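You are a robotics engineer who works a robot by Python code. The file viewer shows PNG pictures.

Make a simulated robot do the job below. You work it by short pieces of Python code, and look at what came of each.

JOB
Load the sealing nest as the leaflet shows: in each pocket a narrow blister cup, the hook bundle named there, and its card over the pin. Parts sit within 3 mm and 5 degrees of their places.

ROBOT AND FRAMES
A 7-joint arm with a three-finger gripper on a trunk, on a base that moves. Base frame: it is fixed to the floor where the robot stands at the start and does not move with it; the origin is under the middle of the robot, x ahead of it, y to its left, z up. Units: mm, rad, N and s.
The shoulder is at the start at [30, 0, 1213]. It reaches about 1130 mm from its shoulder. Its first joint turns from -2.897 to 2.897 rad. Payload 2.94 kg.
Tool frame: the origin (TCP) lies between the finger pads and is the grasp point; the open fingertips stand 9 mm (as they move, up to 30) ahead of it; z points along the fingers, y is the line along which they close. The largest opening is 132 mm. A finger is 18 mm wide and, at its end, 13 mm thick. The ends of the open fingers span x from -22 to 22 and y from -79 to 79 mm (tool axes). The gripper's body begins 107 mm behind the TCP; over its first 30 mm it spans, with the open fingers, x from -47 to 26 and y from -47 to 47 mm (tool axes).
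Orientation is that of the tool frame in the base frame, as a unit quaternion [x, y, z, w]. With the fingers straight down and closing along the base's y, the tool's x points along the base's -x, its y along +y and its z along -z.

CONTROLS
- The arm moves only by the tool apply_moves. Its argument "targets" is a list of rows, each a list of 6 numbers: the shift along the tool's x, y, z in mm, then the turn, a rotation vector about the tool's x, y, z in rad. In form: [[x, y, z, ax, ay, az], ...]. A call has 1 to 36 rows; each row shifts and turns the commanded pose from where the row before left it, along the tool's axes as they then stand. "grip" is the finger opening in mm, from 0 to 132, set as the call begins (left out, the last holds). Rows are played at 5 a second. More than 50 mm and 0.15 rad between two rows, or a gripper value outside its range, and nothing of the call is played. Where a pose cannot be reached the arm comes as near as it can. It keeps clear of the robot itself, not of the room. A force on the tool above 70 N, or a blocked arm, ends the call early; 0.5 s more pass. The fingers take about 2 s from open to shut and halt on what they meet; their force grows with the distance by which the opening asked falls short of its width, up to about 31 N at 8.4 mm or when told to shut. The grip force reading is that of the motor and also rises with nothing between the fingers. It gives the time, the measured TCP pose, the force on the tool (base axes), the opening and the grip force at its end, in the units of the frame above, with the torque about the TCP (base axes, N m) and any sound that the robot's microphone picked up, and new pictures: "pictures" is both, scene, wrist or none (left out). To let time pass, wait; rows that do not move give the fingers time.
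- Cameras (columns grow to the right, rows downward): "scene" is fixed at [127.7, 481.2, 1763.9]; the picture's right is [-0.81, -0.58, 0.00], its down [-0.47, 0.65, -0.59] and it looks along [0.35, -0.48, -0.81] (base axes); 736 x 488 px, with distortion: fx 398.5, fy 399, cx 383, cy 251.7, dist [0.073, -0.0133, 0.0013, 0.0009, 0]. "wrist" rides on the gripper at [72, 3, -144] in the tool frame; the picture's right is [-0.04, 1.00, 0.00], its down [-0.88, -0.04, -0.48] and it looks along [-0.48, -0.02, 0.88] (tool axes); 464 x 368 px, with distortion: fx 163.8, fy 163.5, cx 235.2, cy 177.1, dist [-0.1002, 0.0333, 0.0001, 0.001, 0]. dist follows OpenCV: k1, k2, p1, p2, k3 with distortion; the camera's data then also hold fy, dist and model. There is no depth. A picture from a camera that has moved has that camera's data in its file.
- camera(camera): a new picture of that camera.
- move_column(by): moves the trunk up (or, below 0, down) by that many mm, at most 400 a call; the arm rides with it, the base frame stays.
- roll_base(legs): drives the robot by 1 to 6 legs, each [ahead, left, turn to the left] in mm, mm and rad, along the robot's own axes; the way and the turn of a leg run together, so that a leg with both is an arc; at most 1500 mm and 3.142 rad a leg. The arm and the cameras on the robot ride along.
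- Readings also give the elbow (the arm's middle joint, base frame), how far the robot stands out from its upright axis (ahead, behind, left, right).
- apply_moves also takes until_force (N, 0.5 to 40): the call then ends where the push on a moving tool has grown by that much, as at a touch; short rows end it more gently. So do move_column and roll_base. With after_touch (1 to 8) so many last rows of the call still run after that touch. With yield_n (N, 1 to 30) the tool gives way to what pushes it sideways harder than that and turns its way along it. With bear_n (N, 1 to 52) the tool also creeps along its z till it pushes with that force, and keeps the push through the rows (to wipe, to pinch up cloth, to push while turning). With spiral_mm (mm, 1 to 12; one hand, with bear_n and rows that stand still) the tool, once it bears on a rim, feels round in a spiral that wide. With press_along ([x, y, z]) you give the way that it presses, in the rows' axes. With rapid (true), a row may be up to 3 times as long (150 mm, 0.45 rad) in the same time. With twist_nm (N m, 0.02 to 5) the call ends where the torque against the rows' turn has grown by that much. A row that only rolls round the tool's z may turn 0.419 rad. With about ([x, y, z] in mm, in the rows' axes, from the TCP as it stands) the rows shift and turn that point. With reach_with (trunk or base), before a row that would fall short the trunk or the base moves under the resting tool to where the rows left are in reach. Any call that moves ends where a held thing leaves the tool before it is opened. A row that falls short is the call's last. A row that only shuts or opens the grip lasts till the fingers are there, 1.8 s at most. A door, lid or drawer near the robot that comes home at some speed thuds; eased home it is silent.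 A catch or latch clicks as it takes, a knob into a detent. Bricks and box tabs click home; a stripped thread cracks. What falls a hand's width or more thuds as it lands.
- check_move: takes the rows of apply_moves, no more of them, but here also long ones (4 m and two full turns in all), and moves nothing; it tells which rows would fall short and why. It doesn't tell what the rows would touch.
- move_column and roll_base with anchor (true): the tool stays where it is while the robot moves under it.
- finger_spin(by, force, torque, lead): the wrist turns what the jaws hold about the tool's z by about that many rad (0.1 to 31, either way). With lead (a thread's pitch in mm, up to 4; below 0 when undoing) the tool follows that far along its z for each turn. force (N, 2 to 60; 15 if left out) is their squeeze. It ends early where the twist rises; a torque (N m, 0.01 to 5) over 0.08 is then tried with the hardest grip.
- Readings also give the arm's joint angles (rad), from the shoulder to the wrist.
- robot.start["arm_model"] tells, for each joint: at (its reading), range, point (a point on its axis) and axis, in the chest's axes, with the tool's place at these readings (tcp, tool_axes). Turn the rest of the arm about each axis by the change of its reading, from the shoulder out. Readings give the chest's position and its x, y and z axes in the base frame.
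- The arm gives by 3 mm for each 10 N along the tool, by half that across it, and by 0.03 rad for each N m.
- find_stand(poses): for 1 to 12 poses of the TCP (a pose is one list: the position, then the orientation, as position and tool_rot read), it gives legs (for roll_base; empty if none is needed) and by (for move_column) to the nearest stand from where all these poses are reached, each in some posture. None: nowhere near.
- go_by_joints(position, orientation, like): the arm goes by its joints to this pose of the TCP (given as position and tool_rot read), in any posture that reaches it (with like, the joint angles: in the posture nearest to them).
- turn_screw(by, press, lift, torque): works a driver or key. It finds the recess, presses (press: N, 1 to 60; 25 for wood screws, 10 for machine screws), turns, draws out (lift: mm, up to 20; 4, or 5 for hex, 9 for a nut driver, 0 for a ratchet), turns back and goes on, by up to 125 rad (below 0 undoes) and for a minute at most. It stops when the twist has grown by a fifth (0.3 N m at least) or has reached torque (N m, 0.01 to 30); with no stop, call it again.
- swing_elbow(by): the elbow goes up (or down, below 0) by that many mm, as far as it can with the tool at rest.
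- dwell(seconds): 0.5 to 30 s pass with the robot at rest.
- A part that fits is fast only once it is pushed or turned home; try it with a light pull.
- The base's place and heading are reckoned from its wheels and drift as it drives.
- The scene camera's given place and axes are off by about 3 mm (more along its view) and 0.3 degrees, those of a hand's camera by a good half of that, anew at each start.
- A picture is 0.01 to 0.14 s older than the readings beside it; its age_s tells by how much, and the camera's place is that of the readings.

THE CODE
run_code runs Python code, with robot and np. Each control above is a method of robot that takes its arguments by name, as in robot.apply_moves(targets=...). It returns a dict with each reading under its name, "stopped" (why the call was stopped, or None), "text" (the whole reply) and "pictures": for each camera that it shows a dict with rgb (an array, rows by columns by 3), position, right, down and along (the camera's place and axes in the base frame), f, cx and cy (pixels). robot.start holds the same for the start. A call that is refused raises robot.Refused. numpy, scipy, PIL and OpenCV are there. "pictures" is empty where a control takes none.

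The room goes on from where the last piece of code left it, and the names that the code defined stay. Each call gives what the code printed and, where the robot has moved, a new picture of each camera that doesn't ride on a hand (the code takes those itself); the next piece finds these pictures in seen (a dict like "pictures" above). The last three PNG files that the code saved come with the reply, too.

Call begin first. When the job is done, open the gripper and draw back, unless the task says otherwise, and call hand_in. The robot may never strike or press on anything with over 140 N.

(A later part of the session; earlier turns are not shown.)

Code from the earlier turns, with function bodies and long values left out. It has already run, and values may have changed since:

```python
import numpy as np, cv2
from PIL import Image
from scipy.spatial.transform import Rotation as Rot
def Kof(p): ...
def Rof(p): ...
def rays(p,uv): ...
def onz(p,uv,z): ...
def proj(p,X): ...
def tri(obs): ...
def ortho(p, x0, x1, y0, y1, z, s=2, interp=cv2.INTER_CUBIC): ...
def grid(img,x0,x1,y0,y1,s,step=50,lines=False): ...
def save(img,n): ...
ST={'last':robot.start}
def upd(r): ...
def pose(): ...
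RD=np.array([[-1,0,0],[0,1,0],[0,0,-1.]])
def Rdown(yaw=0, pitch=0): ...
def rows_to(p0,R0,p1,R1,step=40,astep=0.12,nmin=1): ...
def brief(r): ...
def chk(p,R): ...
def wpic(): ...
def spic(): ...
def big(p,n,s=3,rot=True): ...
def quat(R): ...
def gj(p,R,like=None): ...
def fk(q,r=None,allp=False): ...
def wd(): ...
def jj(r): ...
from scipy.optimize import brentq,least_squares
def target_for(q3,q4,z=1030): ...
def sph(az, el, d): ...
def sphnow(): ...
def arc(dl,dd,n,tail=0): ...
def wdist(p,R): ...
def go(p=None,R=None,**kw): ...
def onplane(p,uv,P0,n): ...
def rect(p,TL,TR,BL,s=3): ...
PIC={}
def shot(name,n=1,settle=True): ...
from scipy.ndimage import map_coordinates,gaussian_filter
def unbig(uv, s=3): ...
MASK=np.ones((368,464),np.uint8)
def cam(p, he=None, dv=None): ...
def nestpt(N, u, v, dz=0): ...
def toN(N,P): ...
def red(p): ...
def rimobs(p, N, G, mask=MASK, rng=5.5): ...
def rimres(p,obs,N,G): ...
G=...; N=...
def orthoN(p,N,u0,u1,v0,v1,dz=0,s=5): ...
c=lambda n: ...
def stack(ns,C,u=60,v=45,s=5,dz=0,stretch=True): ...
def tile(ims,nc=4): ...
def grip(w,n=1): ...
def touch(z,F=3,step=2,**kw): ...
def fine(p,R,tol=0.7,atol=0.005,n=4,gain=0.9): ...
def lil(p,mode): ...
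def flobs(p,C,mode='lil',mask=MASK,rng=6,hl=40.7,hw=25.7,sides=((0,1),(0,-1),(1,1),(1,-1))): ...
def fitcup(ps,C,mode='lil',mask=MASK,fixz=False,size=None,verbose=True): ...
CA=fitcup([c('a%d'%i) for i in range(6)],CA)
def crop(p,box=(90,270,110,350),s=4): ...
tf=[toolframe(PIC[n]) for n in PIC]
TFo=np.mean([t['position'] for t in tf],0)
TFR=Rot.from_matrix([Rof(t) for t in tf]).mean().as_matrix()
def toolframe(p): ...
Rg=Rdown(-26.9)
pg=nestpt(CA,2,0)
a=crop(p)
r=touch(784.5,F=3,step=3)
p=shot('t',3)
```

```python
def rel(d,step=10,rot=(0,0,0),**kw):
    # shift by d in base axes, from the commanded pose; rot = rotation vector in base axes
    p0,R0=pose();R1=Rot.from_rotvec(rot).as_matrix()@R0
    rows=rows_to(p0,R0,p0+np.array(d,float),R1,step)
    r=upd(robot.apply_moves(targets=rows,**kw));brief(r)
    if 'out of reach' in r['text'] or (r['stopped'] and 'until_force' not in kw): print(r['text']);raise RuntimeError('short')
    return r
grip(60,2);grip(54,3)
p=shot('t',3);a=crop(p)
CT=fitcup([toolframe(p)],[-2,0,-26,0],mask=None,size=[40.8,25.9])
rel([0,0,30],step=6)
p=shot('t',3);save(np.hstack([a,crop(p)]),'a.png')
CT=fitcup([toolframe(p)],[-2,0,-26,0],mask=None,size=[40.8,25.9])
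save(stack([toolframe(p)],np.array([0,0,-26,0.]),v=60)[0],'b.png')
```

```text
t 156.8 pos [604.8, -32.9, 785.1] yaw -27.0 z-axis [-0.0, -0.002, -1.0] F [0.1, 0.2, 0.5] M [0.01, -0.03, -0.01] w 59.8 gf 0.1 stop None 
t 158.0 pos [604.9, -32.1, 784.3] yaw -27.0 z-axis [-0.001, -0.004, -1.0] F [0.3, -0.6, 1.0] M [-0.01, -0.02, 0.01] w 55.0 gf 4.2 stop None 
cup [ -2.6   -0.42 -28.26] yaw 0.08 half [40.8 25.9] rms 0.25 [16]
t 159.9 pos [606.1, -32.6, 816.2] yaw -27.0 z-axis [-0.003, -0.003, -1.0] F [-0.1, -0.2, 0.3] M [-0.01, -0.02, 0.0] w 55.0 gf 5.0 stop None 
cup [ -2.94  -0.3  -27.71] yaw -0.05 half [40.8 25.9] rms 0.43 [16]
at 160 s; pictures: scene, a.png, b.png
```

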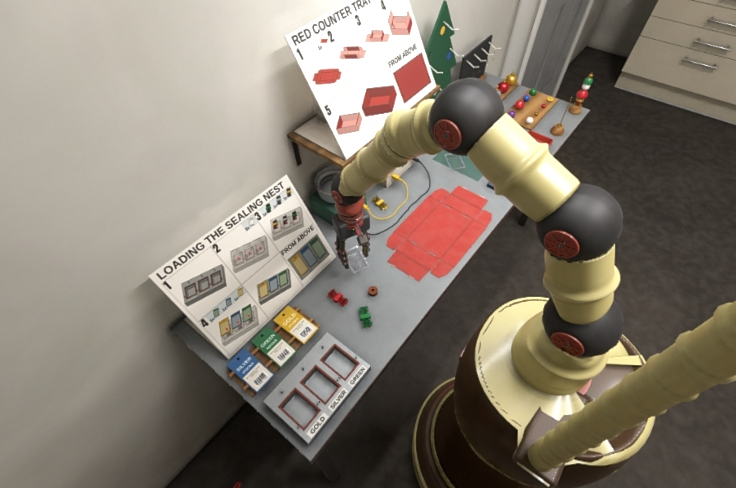

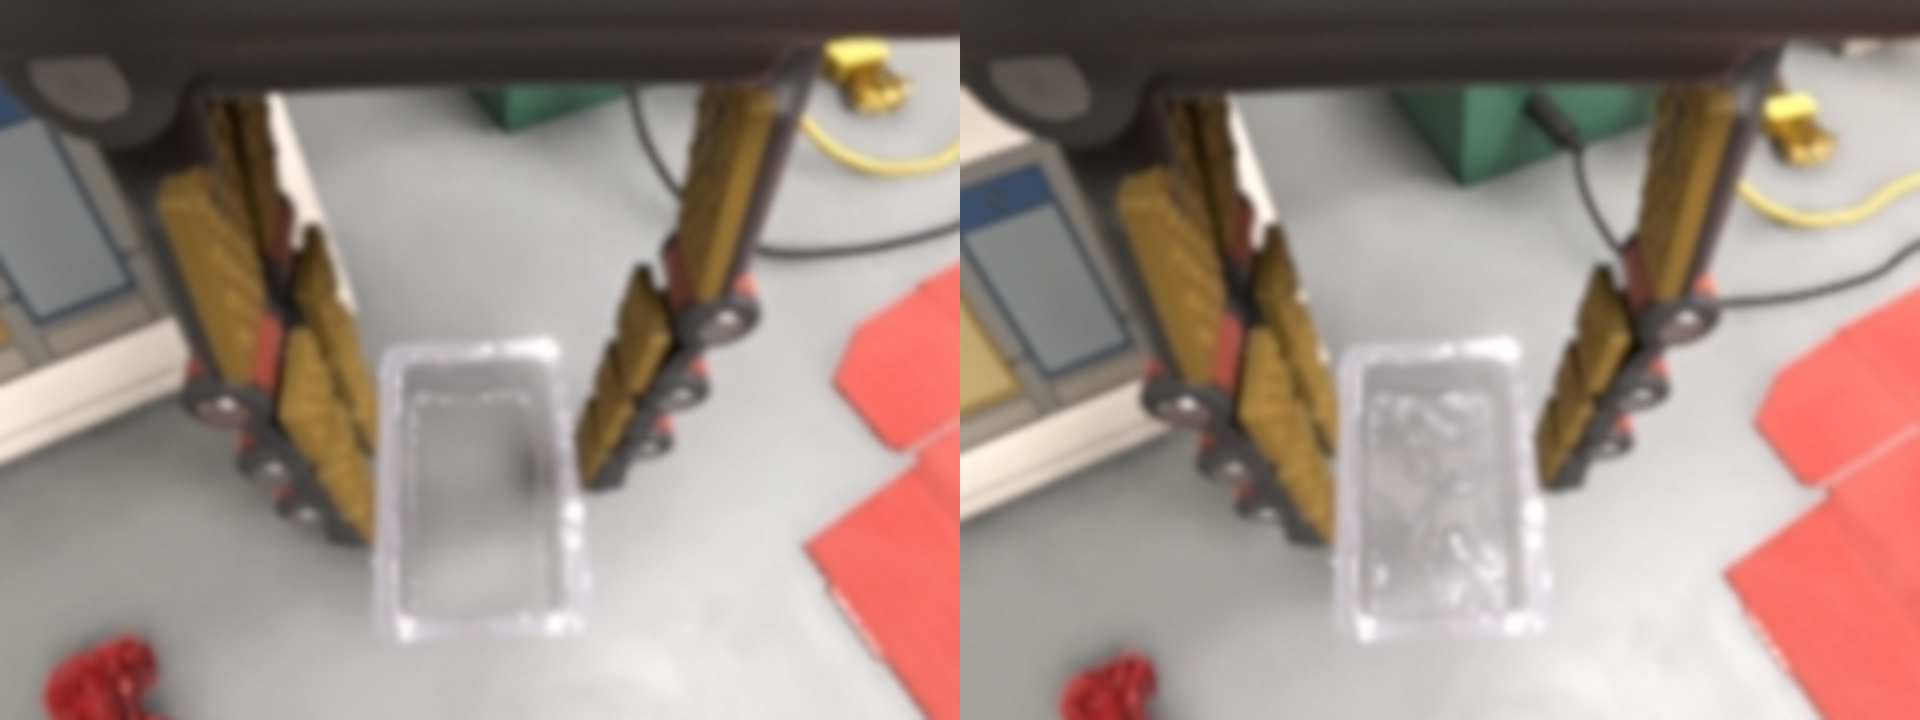

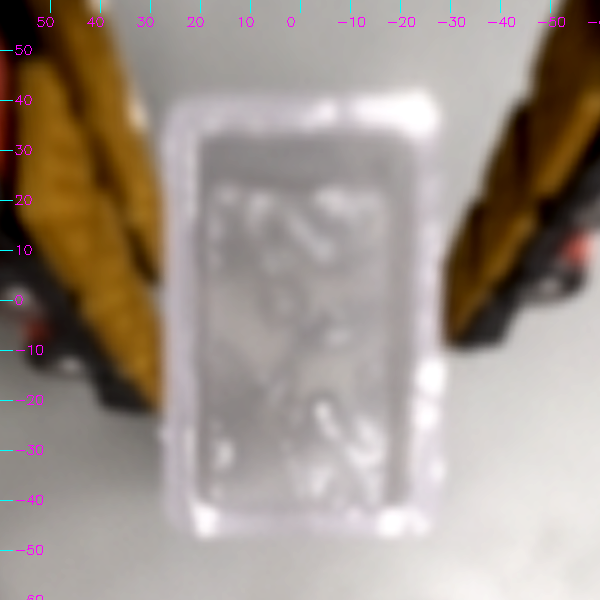

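```python
def uncrop(uv,box=(90,270,110,350),s=4):
    uv=np.array(uv,float).reshape(-1,2);return np.c_[463-((uv[:,0]+.5)/s-.5+box[2]),367-((uv[:,1]+.5)/s-.5+box[0])]
def mkmask(polys):
    m=np.ones((368,464),np.uint8)
    cv2.fillPoly(m,[np.round(unbig([(0,0),(1392,0),(1392,20),(1130,290),(960,350),(460,385),(320,385),(250,290),(0,20)])).astype(np.int32)],0)
    for poly in polys: cv2.fillPoly(m,[np.round(uncrop(poly)).astype(np.int32)],0)
    return m
F55=[[(0,0),(0,140),(90,160),(175,380),(175,425),(230,485),(270,535),(335,558),(392,558),(392,330),(335,215),(280,85)],[(690,70),(655,250),(625,255),(565,440),(585,500),(635,500),(685,455),(772,335),(840,30)]]
M55=mkmask(F55)
M55cup=mkmask(F55+[[(372,332),(570,328),(602,645),(364,652)]])
def fitnest(p,mask,verbose=True,N0=None):
    # returns the nest pose in base axes as seen from the read TCP pose (p['tcp'],p['R'])
    q=dict(p);Q=p['R']@RD.T
    q['position']=p['tcp']+Q@TFo;q['right'],q['down'],q['along']=(Q@TFR).T
    Nn=np.array(N if N0 is None else N0);tl=np.zeros(2)
    def tq(tl): return cam(q,np.zeros(6),np.r_[0,0,0,tl,0])
    for it in range(3):
        O=rimobs(tq(tl),Nn,G,mask)
        s=least_squares(lambda x:np.r_[rimres(tq(x[4:]),O,x[:4],G)/0.25,x[4:]/0.002],np.r_[Nn,tl],loss='soft_l1',x_scale=[1,1,1,.01,.005,.005]);Nn=s.x[:4];tl=s.x[4:]
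    if verbose: print('nest',Nn[:3],'yaw %.2f'%np.degrees(Nn[3]),'tilt',tl*1000,len(O),'rms %.2f'%(np.std(s.fun[:-2])*.25))
    return Nn,tl
def handinN(p,Nn,tl,pt,yaw=0):
    # a point of the hand (forward,left,up) and a direction, in nest axes
    Q=Rot.from_rotvec([tl[0],tl[1],0]).as_matrix()@p['R']@RD.T
    X=p['tcp']+Q@np.array(pt,float);d=Q@np.array([np.cos(yaw),np.sin(yaw),0])
    return np.r_[toN(Nn,X),X[2]-Nn[2]],np.degrees(np.arctan2(d[1],d[0])-Nn[3])
def servo(mask,pt,yaw,uvw,n=3,tol=0.35,atol=0.35,gain=1.0):
    for i in range(n+1):
        p=shot('t',2);Nn,tl=fitnest(p,mask,N0=NW)
        L,a=handinN(p,Nn,tl,pt,yaw);e=np.array(uvw)-L
        print('   at',L,'yaw %.2f'%a)
        if (np.abs(e[:2]).max()<tol and abs(e[2])<0.8 and abs(a)<atol) or i==n: break
        assert np.abs(e).max()<12
        cs,sn=np.cos(Nn[3]),np.sin(Nn[3]);d=np.array([cs*e[0]-sn*e[1],sn*e[0]+cs*e[1],e[2]])
        rz=-np.radians(a);off=p['R']@RD.T@np.array(pt,float)
        d-=np.cross([0,0,rz],off)
        p0,R0=pose();r=upd(robot.apply_moves(targets=[[float(x) for x in np.r_[gain*R0.T@d,gain*R0.T@[0,0,rz]]],[0]*6]))
        assert not r['stopped']
    return p,L
NW=N.copy()
grip(53,2)
Rn=Rdown(np.degrees(N[3]))
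go([560,60,850],Rdown(-15),step=30)
t=nestpt(N,3,G[0]+.4);go([t[0],t[1],850],Rn,step=30)
go([t[0],t[1],826],Rn,step=10)
p=shot('t',3);big(p,'a.png')
Nn,tl=fitnest(p,M55cup);print(handinN(p,Nn,tl,[-3,-0.4,-26.5]))
```

```text
t 161.2 pos [606.3, -32.8, 815.9] yaw -27.0 z-axis [-0.003, -0.005, -1.0] F [-0.1, 0.6, -0.4] M [-0.01, 0.01, 0.02] w 54.3 gf 6.0 stop None 
t 162.6 pos [558.8, 60.3, 849.8] yaw -15.2 z-axis [0.0, 0.002, -1.0] F [-0.5, -0.3, -0.7] M [0.01, 0.05, 0.0] w 54.3 gf 6.6 stop None 
t 165.6 pos [454.6, 376.4, 849.8] yaw -2.1 z-axis [0.004, -0.0, -1.0] F [0.1, 0.1, 0.0] M [0.03, -0.02, 0.04] w 54.3 gf 6.9 stop None 
t 166.8 pos [454.3, 379.8, 826.9] yaw -2.1 z-axis [0.006, -0.002, -1.0] F [-0.6, -0.8, -0.3] M [-0.02, -0.01, 0.0] w 54.3 gf 6.6 stop None 
nest [448.86 307.23 768.13] yaw -2.03 tilt [1.17 0.09] 40 rms 0.17
(array([ 0.22, 72.4 , 32.25]), np.float64(-0.03515188347153342))
at 167 s; pictures: scene, a.png
```

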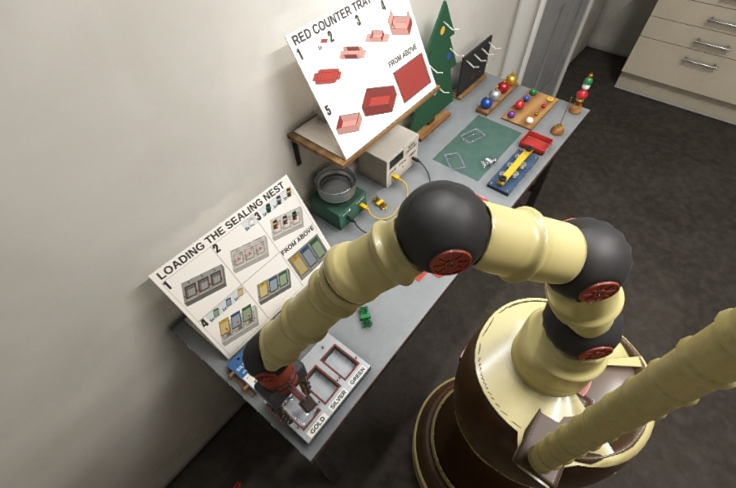

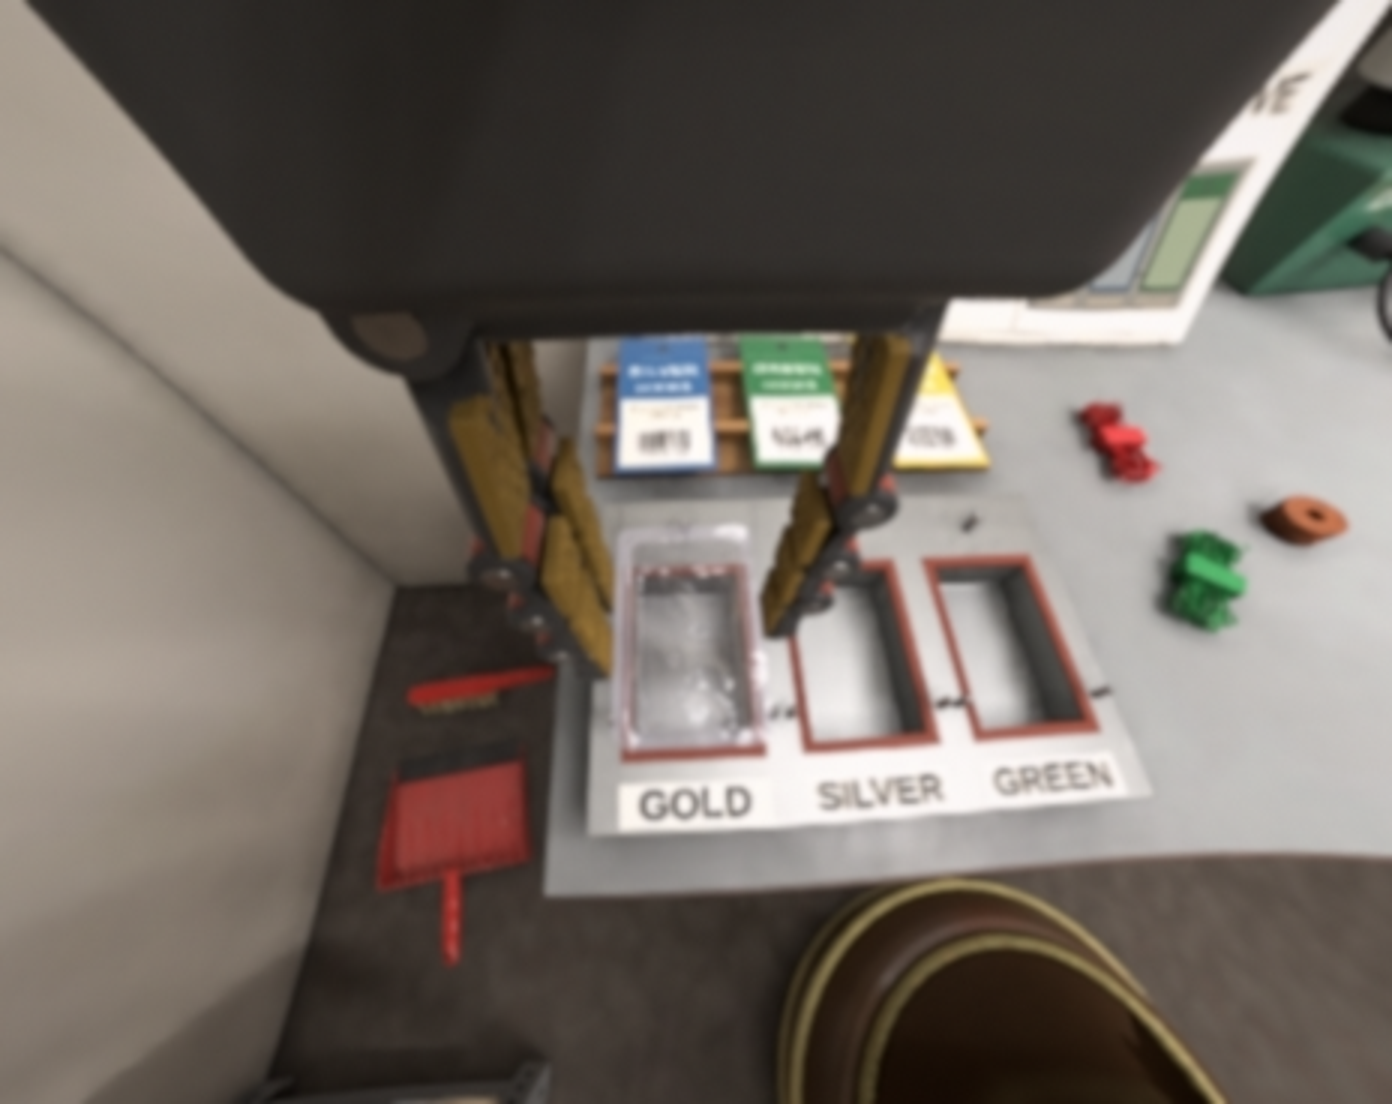

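```python
pt=[-3,-0.4,-26.5]
p,L=servo(M55cup,pt,0,[0,71.7,25])
r=rel([0,0,-12],step=2,until_force=2.5)
p=shot('t',3);Nn,tl=fitnest(p,M55cup);print(handinN(p,Nn,tl,pt));save(crop(p),'a.png')
```

```text
nest [448.86 307.24 768.14] yaw -2.01 tilt [1.08 0.13] 40 rms 0.17
   at [ 0.24 72.39 32.24] yaw -0.05
nest [448.95 306.5  767.1 ] yaw -2.02 tilt [ 1.22 -0.38] 39 rms 0.16
   at [ 0.15 71.33 25.39] yaw -0.05
nest [448.58 306.26 767.38] yaw -2.05 tilt [1.21 0.03] 39 rms 0.16
   at [ 0.11 71.58 24.4 ] yaw -0.01
t 171.6 pos [453.6, 379.9, 805.5] yaw -2.1 z-axis [0.004, -0.002, -1.0] F [0.1, -0.2, 0.3] M [0.01, -0.02, 0.02] w 54.3 gf 6.8 stop None 
nest [448.57 307.92 767.35] yaw -2.08 tilt [0.95 0.11] 39 rms 0.15
(array([-0.33, 71.79, 11.64]), np.float64(0.012625586361276928))
at 172 s; pictures: scene, a.png
```

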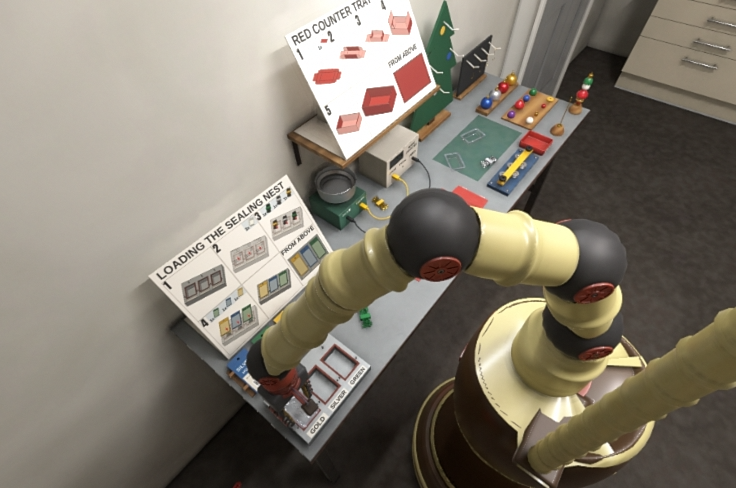

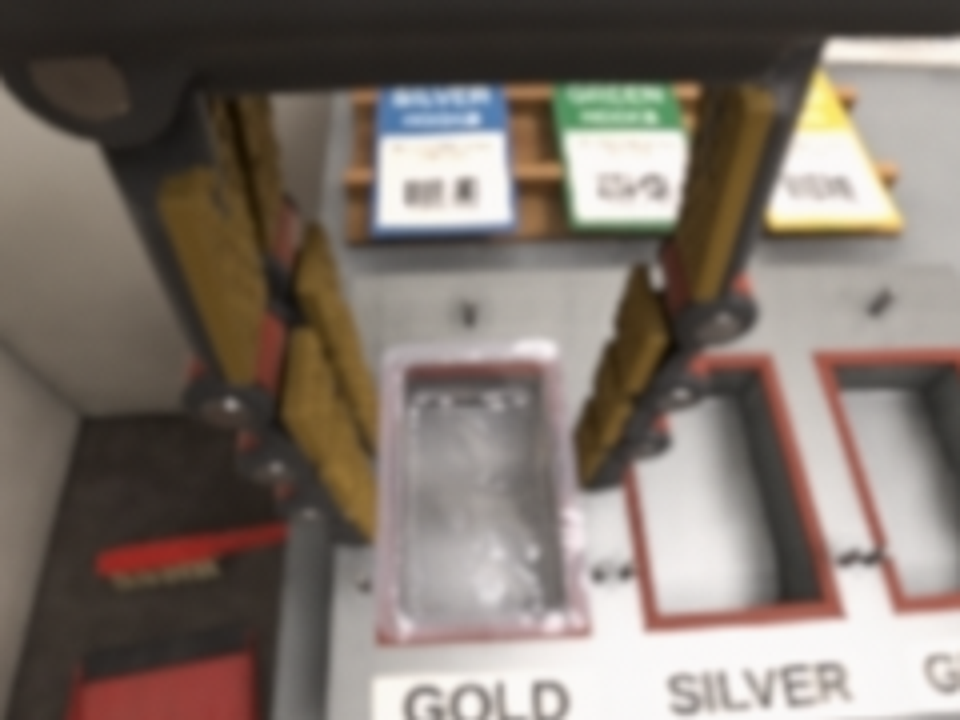

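```python
r=rel([0,0,-11],step=1.5,until_force=2.5)
p=shot('t',2);Nn,tl=fitnest(p,M55cup);print(handinN(p,Nn,tl,pt),ST['last'].get('mean force'));a=crop(p)
rel([0,0,1.2])
grip(63,3)
p=shot('t',2);b=crop(p)
rel([0,0,30],step=6)
grip(100,2)
p=shot('t',3);save(tile([a,b,crop(p)],2),'a.png')
```

```text
t 174.3 pos [454.1, 379.9, 797.8] yaw -2.1 z-axis [0.004, -0.002, -1.0] F [-0.1, 0.6, 1.1] M [-0.02, 0.0, 0.01] w 54.3 gf 7.0 stop stopped in row 8: the force on the tool changed by as much as was asked; the commanded pose now lies on the row's line, as far along as the tool got 
nest [448.97 307.27 768.02] yaw -2.06 tilt [0.96 0.16] 39 rms 0.14
(array([-0.12, 72.15,  4.06]), np.float64(-0.0008071963329521121)) [0.34, 0.46, -0.21]
t 175.4 pos [454.2, 379.2, 799.4] yaw -2.1 z-axis [0.006, -0.002, -1.0] F [0.3, 0.0, 0.0] M [0.03, -0.01, -0.04] w 54.3 gf 6.2 stop None 
t 176.6 pos [454.6, 378.5, 799.2] yaw -2.2 z-axis [-0.002, 0.002, -1.0] F [-0.1, 0.2, 0.5] M [0.02, 0.02, -0.02] w 63.3 gf 0.1 stop None 
t 178.5 pos [454.6, 380.0, 828.7] yaw -2.2 z-axis [-0.002, 0.004, -1.0] F [-0.6, 0.4, 0.2] M [0.01, -0.02, -0.05] w 63.3 gf 0.0 stop None 
t 179.6 pos [454.7, 380.3, 828.7] yaw -2.2 z-axis [-0.002, 0.002, -1.0] F [-0.4, 0.1, -0.1] M [-0.02, -0.01, 0.0] w 100.2 gf 0.1 stop None
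at 180 s; pictures: scene, a.png
```

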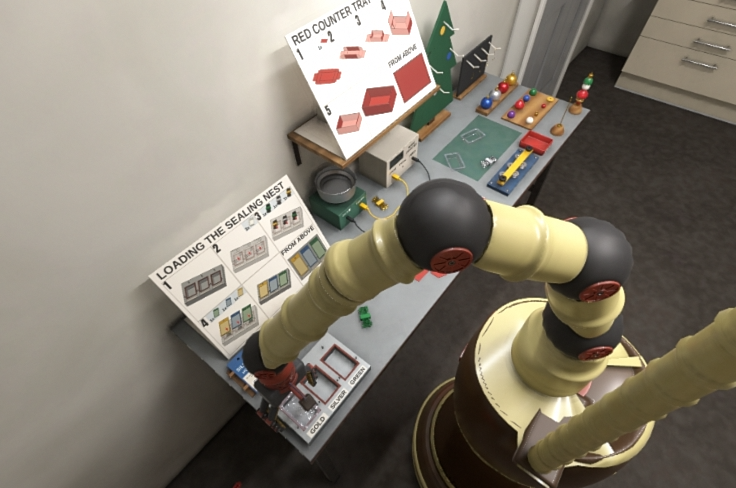

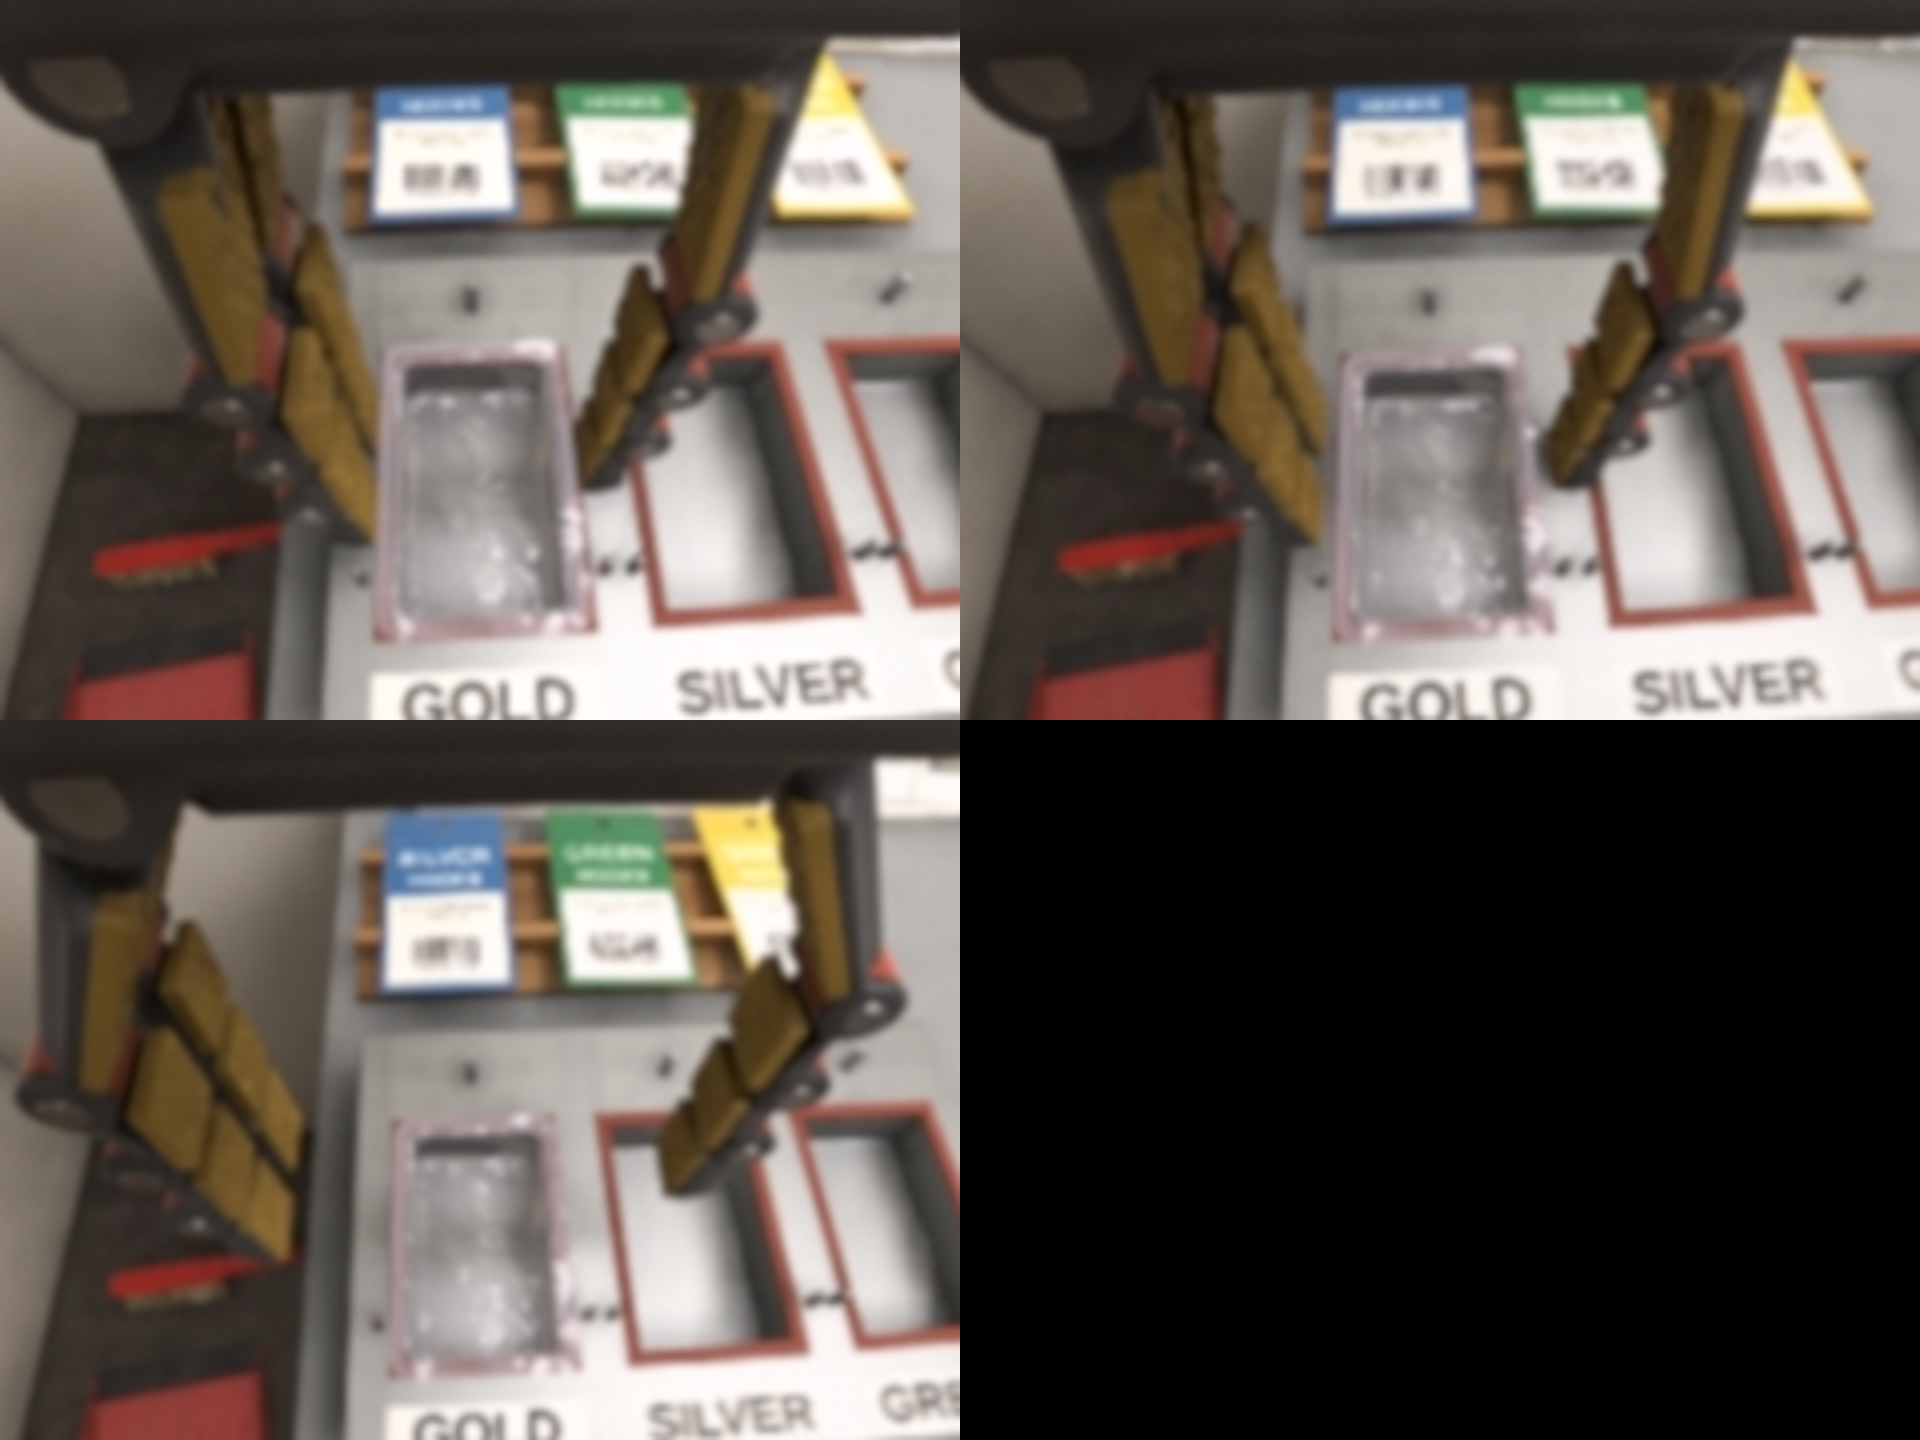

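```python
go([455,370,900],Rdown(0),grip=132)
go([470,0,920],Rdown(0))
r=upd(robot.roll_base(legs=[[-10,-310,0]]));print(r['text'])
S1=r['pictures']['scene'];print(S1['position'])
```

```text
t 181.3 pos [455.7, 367.6, 901.9] yaw 0.3 z-axis [0.002, -0.002, -1.0] F [-0.4, -0.4, -1.0] M [0.0, 0.02, 0.02] w 131.9 gf 0.1 stop None 
t 183.8 pos [466.6, 1.3, 917.3] yaw -0.0 z-axis [0.0, -0.004, -1.0] F [-0.1, -0.6, 0.9] M [-0.03, 0.01, -0.02] w 131.9 gf 0.1 stop None 
clock: 186.0
position: [454.2, -312.6, 917.5]
tool_rot: [0.0, 1.0, -0.001, 0.0]
contact_force: [0.3, -0.2, 0.2]
moment: [0.0, 0.02, -0.02]
width: 131.9
grip_force: 0.1
joint angles: [-0.002, -0.021, 0.599, 1.92, 0.002, 0.642, 0.0]
elbow: [169.8, -314.7, 1497.2]
trunk travel left (down, up): [-169.0, 371.0]
robot x, y, heading: [-14.9, -316.1, 0.001]
stands out: [520.0, 270.0, 278.0, 270.0]
chest position: [-8.4, -313.8, 1103.9]
chest axes: [[1.0, 0.0007, -0.0035], [-0.0007, 1.0, -0.0021], [0.0035, 0.0021, 1.0]]
stops so far: 1
[ 127.7  481.2 1763.9]
at 186 s; pictures: scene
```

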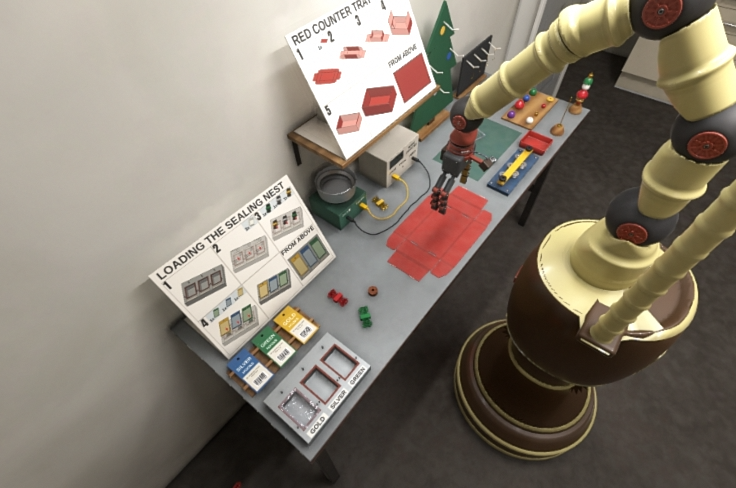

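```python
go([560,-640,850],Rdown(-30))
go([585,-635,825],Rdown(-35));jj(ST['last'])
p=shot('b0',3);big(p,'a.png')
o=ortho(c('b0'),440,720,-880,-540,759.5,s=4);save(grid(o,440,720,-880,-540,4,20),'b.png')
```

```text
t 189.0 pos [561.8, -641.1, 848.6] yaw -29.7 z-axis [0.002, 0.006, -1.0] F [-0.4, -0.2, -0.3] M [-0.01, 0.01, -0.03] w 131.9 gf 0.1 stop None 
t 189.8 pos [584.0, -634.4, 824.8] yaw -35.3 z-axis [0.001, 0.002, -1.0] F [-0.1, -0.3, 0.3] M [-0.03, -0.01, 0.01] w 131.9 gf 0.0 stop None 
[584.0, -634.4, 824.8] [0.517, 0.553, 0.501, 1.333, 0.003, 0.752, 0.098] [-7.9, -317.5, 1104.9] 645.5  None
at 190 s; pictures: scene, a.png, b.png
```

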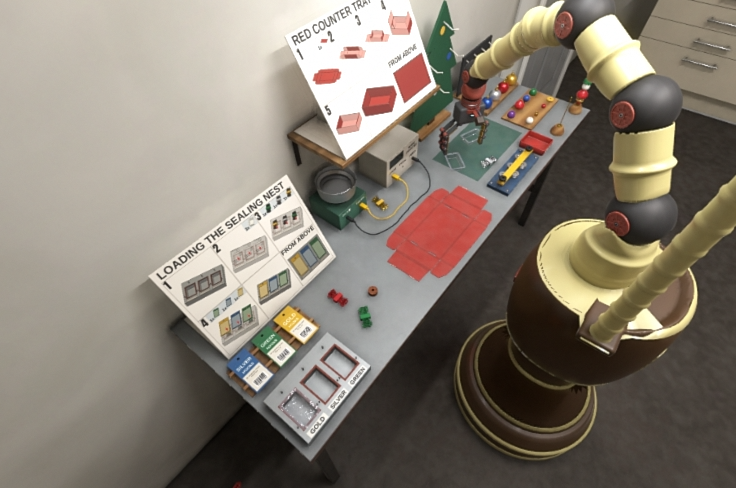

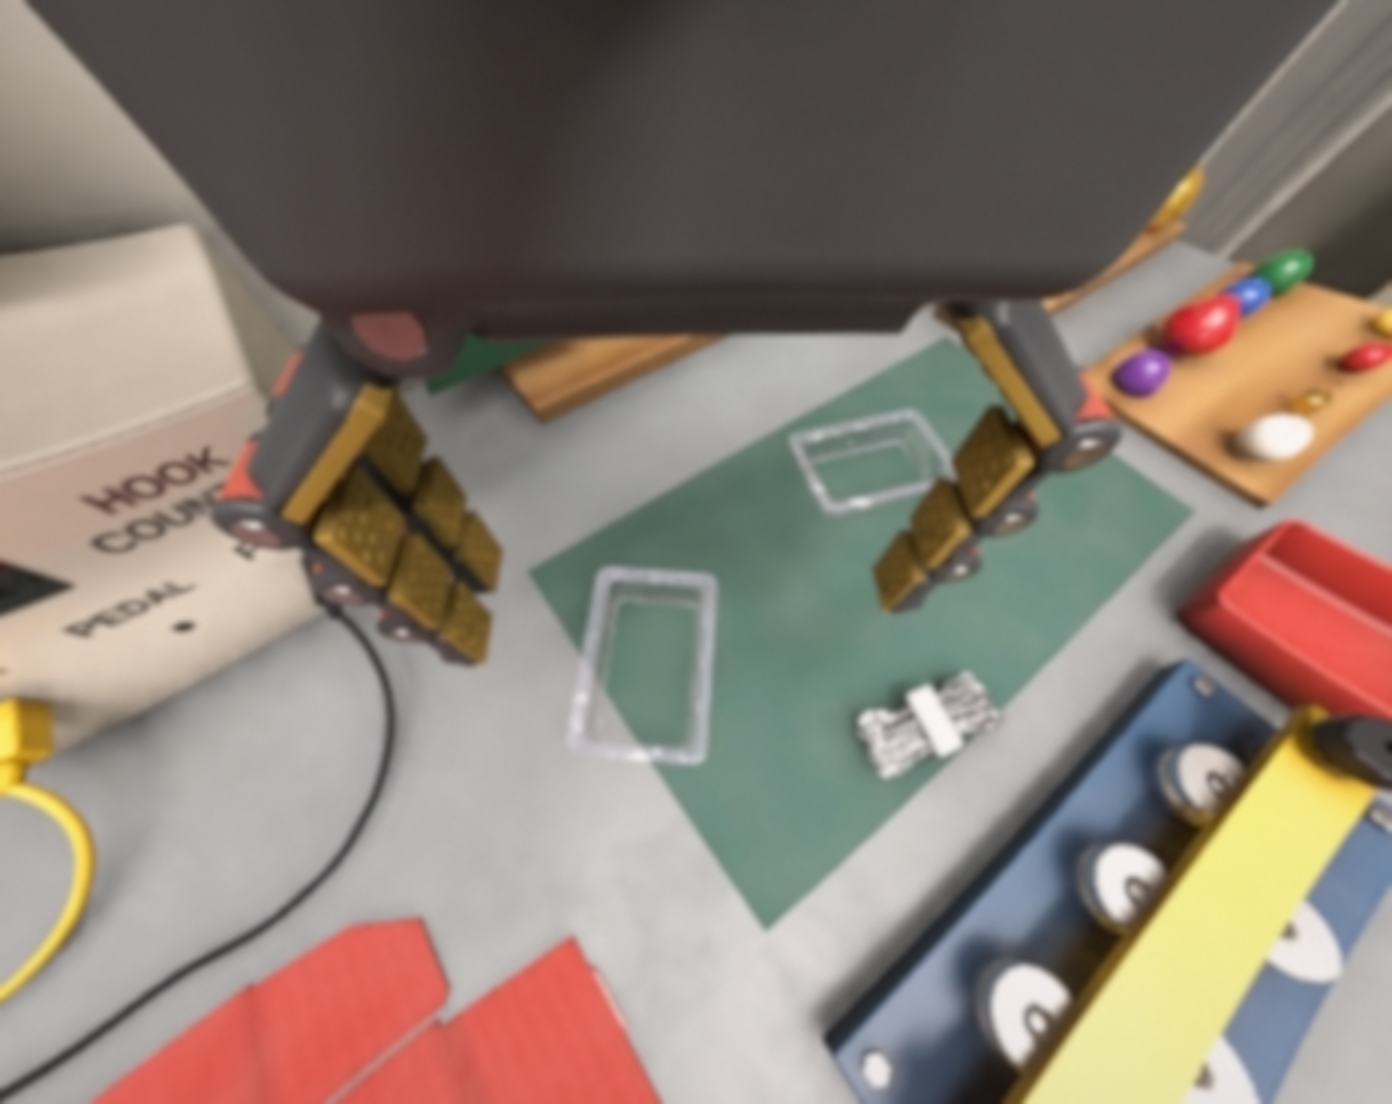

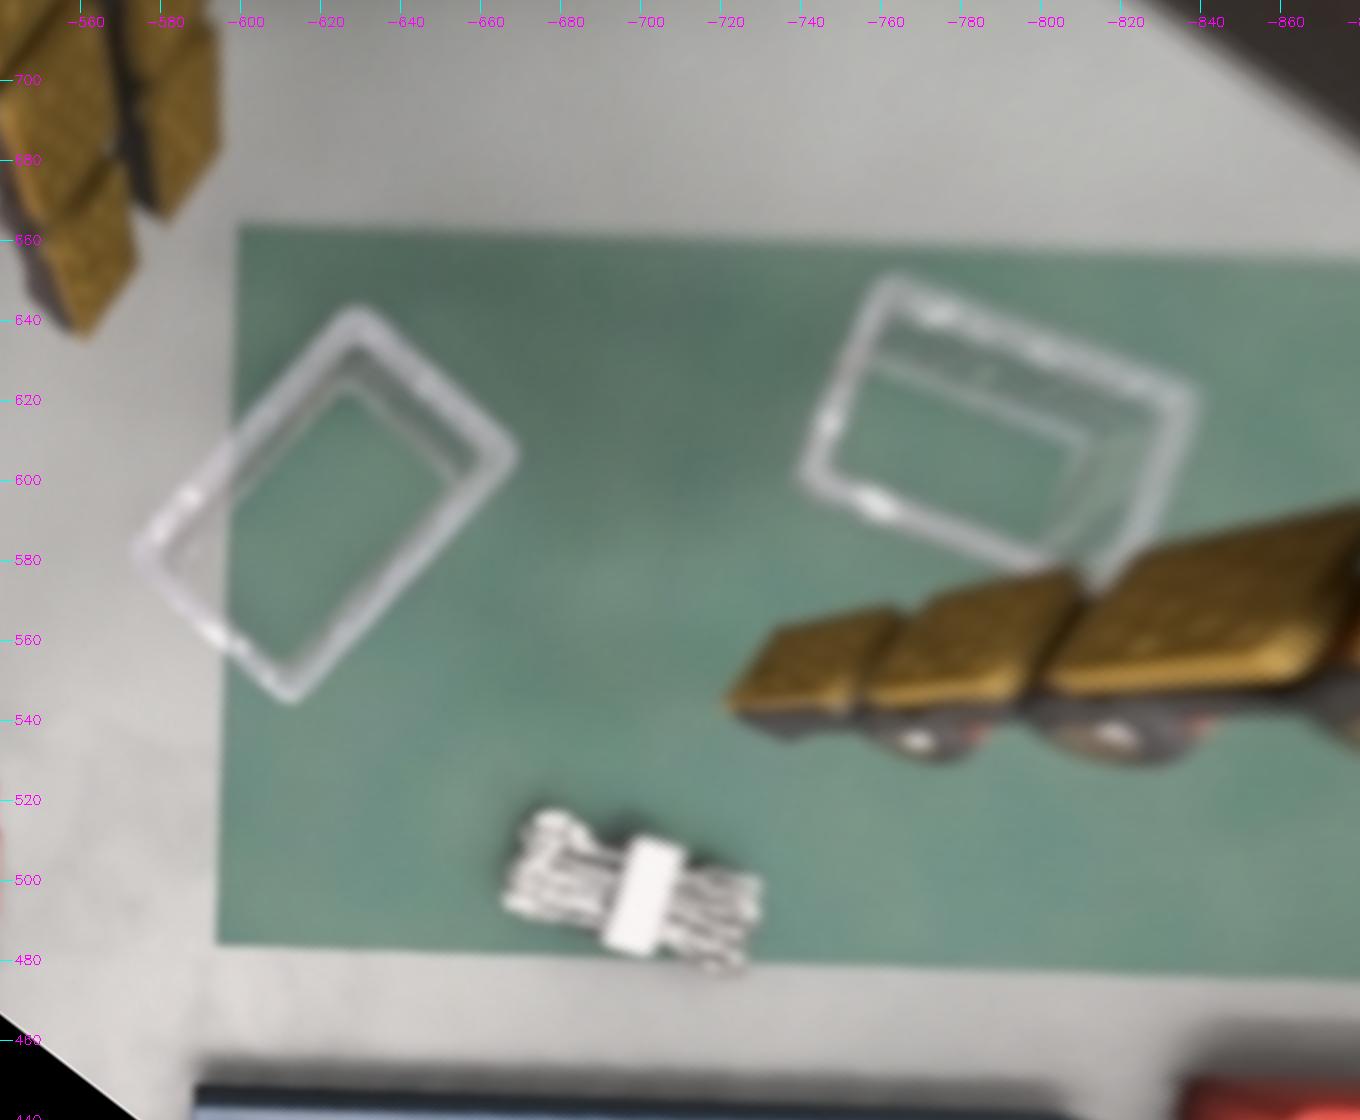

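```python
CB=fitcup([c('b0')],[594,-621,759.5,np.radians(-43)],fixz=True)
go([600,-640,825],Rdown(-85));shot('b1',3)
go([594,-621,825],Rdown(0));shot('b2',3)
go([594,-621,815],Rdown(-43));shot('b3',3)
CB=fitcup([c('b%d'%i) for i in range(4)],CB)
for i in range(4): fitcup([c('b%d'%i)],CB,fixz=True)
save(tile(stack(['b%d'%i for i in range(4)],CB),5),'a.png')
```

```text
cup [ 593.93 -620.63  759.5 ] yaw -42.24 half [40.56 25.68] rms 0.12 [16]
t 193.1 pos [598.3, -640.1, 825.1] yaw -85.1 z-axis [-0.006, -0.003, -1.0] F [0.0, 0.5, 0.3] M [0.0, 0.01, 0.01] w 131.9 gf 0.1 stop None 
t 196.7 pos [594.4, -623.1, 824.0] yaw -0.1 z-axis [0.006, 0.004, -1.0] F [-0.1, 0.2, 0.0] M [-0.01, -0.03, -0.01] w 131.9 gf 0.1 stop None 
t 199.4 pos [592.6, -619.4, 816.5] yaw -42.8 z-axis [0.003, -0.008, -1.0] F [0.1, -0.3, -0.9] M [0.0, 0.0, -0.05] w 131.9 gf 0.0 stop None 
cup [ 595.2  -620.98  755.43] yaw -42.21 half [41.36 26.25] rms 0.31 [16, 16, 16, 16]
cup [ 595.17 -621.1   755.43] yaw -42.19 half [41.26 26.14] rms 0.12 [16]
cup [ 594.75 -620.67  755.43] yaw -42.11 half [41.28 26.24] rms 0.19 [16]
cup [ 595.86 -621.67  755.43] yaw -42.24 half [41.33 26.26] rms 0.18 [16]
cup [ 595.2  -620.34  755.43] yaw -42.20 half [41.42 26.39] rms 0.14 [16]
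at 200 s; pictures: scene
```

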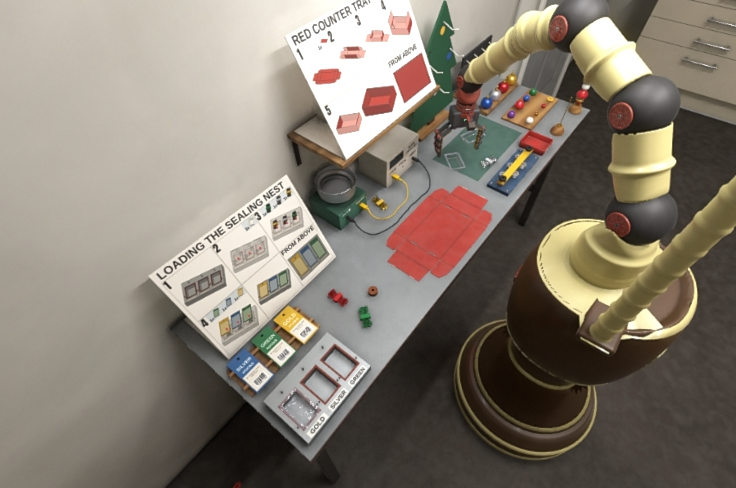

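```python
def toT(C):
    p0,R0=pose();Q=R0@RD.T;x=Q.T@(C[:3]-p0);d=Q.T@np.array([np.cos(C[3]),np.sin(C[3]),0]);return np.r_[x,np.arctan2(d[1],d[0])]
def relT(d,rz=0,step=10,**kw):
    p0,R0=pose();yaw=np.arctan2(-R0[0,1],R0[1,1])
    return rel(Rot.from_euler('z',yaw).apply(d),step=step,rot=(0,0,rz),**kw)
def cup_approach(C):
    yaw=np.degrees(C[3]);pg=nestpt(C,2.5,0)
    go([pg[0],pg[1],802],Rdown(yaw),step=10,grip=76)
    grip(76,2)
    T=toT(C);T[2]=-45
    for i in range(2):
        p=shot('t',2);T=fitcup([toolframe(p)],T,mask=None,size=[40.8,25.9])
        e=np.array([T[0]+2.7,T[1]+0.3,0]);assert np.abs(e).max()<6
        if np.abs(e).max()<0.6 and abs(T[3])<0.01: break
        relT(e,T[3]);T[:2]-=e[:2];T[3]=0
    dz=T[2]+27.3;assert -24<dz<-10
    r=relT([0,0,dz],step=3,until_force=3);assert not r['stopped']
    T[2]=-27.3;p=shot('t',3);T=fitcup([toolframe(p)],T,mask=None,size=[40.8,25.9]);return p,T
CB[2]=758.5
p,T=cup_approach(CB);save(crop(p),'a.png')
```

```text
t 201.2 pos [596.5, -622.8, 800.9] yaw -42.5 z-axis [-0.006, 0.0, -1.0] F [-0.6, -0.5, -0.8] M [0.01, 0.03, 0.01] w 76.5 gf 0.0 stop None 
t 201.7 pos [596.4, -622.8, 800.9] yaw -42.5 z-axis [-0.006, 0.0, -1.0] F [0.1, 0.1, 0.4] M [-0.02, 0.0, -0.02] w 76.2 gf 0.0 stop None 
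cup [ -4.18  -0.1  -41.19] yaw 0.32 half [40.8 25.9] rms 0.10 [16]
t 202.7 pos [596.3, -622.1, 800.7] yaw -41.7 z-axis [-0.006, 0.0, -1.0] F [-0.4, 0.9, 0.7] M [0.01, 0.0, -0.02] w 76.2 gf 0.0 stop None 
cup [ -3.25   0.38 -41.39] yaw -0.38 half [40.8 25.9] rms 0.14 [16]
t 203.7 pos [596.6, -620.0, 800.9] yaw -42.5 z-axis [-0.004, -0.005, -1.0] F [-0.6, -0.6, 0.4] M [0.0, 0.01, 0.02] w 76.2 gf 0.0 stop None 
t 205.1 pos [596.8, -620.6, 786.7] yaw -42.5 z-axis [-0.004, -0.005, -1.0] F [0.1, 1.0, -0.3] M [0.0, 0.01, 0.01] w 76.2 gf 0.2 stop None 
cup [ -3.06  -1.16 -28.05] yaw 0.13 half [40.8 25.9] rms 0.18 [16]
at 206 s; pictures: scene, a.png
```

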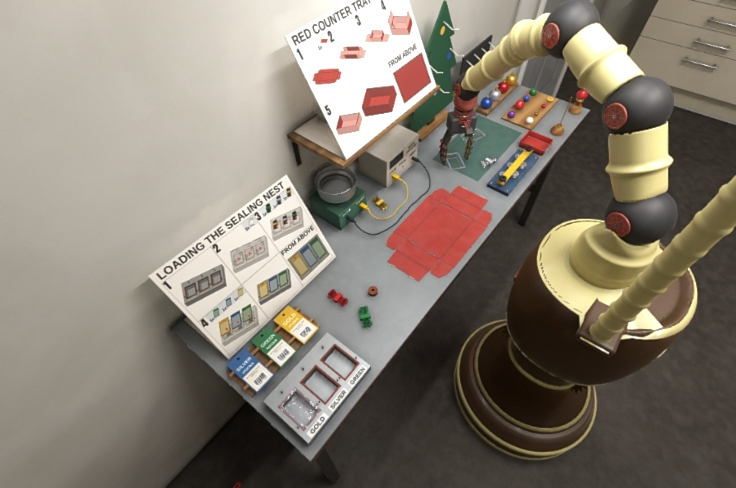

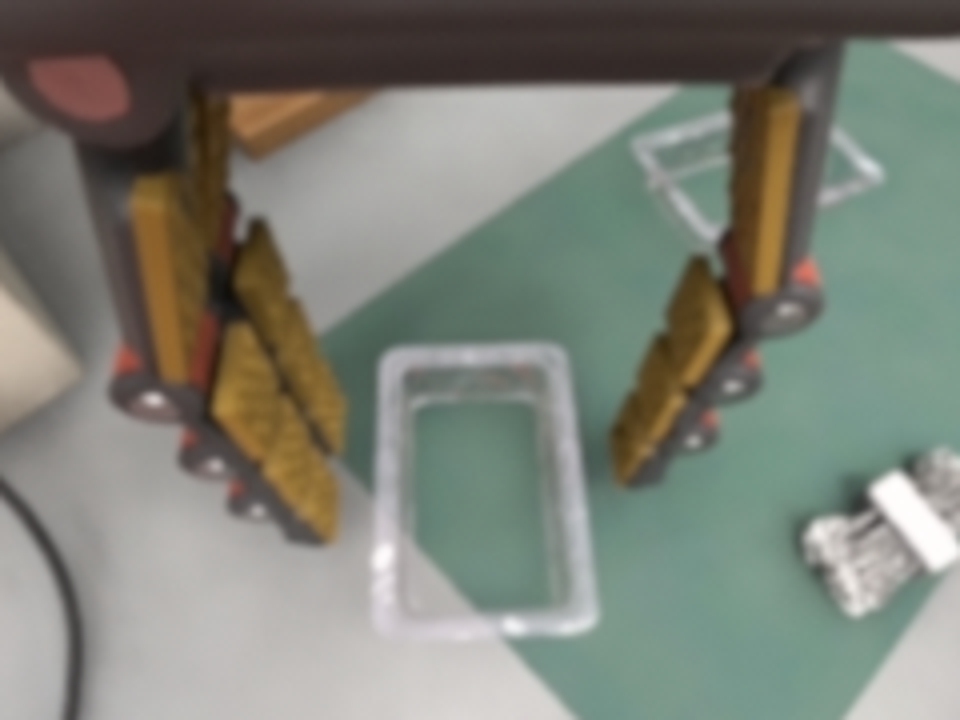

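```python
def cup_close():
    grip(60,2);r=grip(53,3);assert 53.5<r['width']<56.5 and r['grip_force']>3
    rel([0,0,35],step=6)
    p=shot('t',3);T=fitcup([toolframe(p)],[-3,0,-27.5,0],mask=None,size=[40.8,25.9]);return p,T
relT([0,-0.7,-1.2])
p,T=cup_close();save(crop(p),'a.png')
```

```text
t 206.1 pos [596.5, -622.1, 786.2] yaw -42.3 z-axis [-0.004, -0.005, -1.0] F [0.5, 0.8, -0.2] M [0.02, 0.02, 0.0] w 76.2 gf 0.1 stop None 
t 207.1 pos [596.8, -622.3, 786.1] yaw -42.3 z-axis [-0.005, -0.002, -1.0] F [0.1, -0.1, 0.5] M [-0.01, 0.03, 0.0] w 60.1 gf 0.1 stop None 
t 208.5 pos [596.3, -623.4, 788.1] yaw -42.3 z-axis [-0.003, -0.003, -1.0] F [0.0, -0.9, 3.9] M [-0.12, 0.11, 0.01] w 53.5 gf 1.1 stop None 
Traceback (most recent call last):
  File "code41", line 7, in <module>
    p,T=cup_close();save(crop(p),'a.png')
        ~~~~~~~~~^^
  File "code41", line 3, in cup_close
    grip(60,2);r=grip(53,3);assert 53.5<r['width']<56.5 and r['grip_force']>3
                                   ^^^^^^^^^^^^^^^^^^^^^^^^^^^^^^^^^^^^^^^^^^
AssertionError
at 209 s; pictures: scene
```

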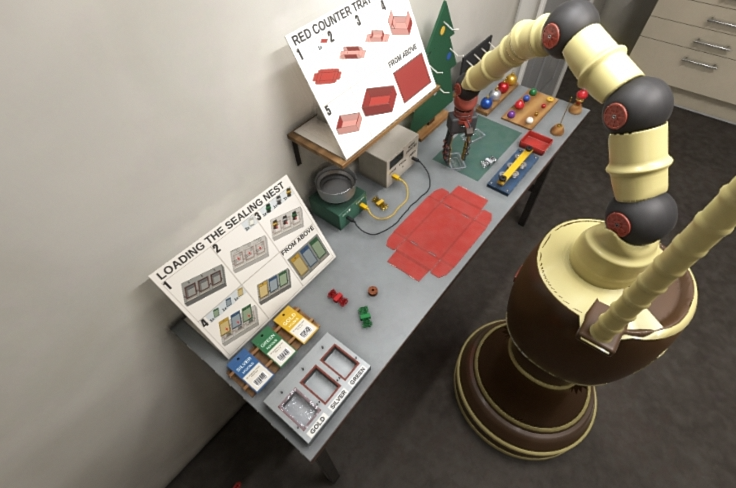

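```python
p=shot('t',2);a=crop(p)
grip(74,3)
p=shot('t',3);T=fitcup([toolframe(p)],[-3,0,-27.5,0],mask=None,size=[40.8,25.9]);save(np.hstack([a,crop(p)]),'a.png')
```

```text
t 210.7 pos [596.2, -623.7, 788.3] yaw -42.5 z-axis [-0.008, -0.003, -1.0] F [1.0, -0.4, 0.1] M [0.02, 0.03, -0.01] w 74.6 gf 0.0 stop None 
cup [ -3.91  -3.32 -27.86] yaw 0.01 half [40.8 25.9] rms 0.16 [16]
at 211 s; pictures: scene, a.png
```

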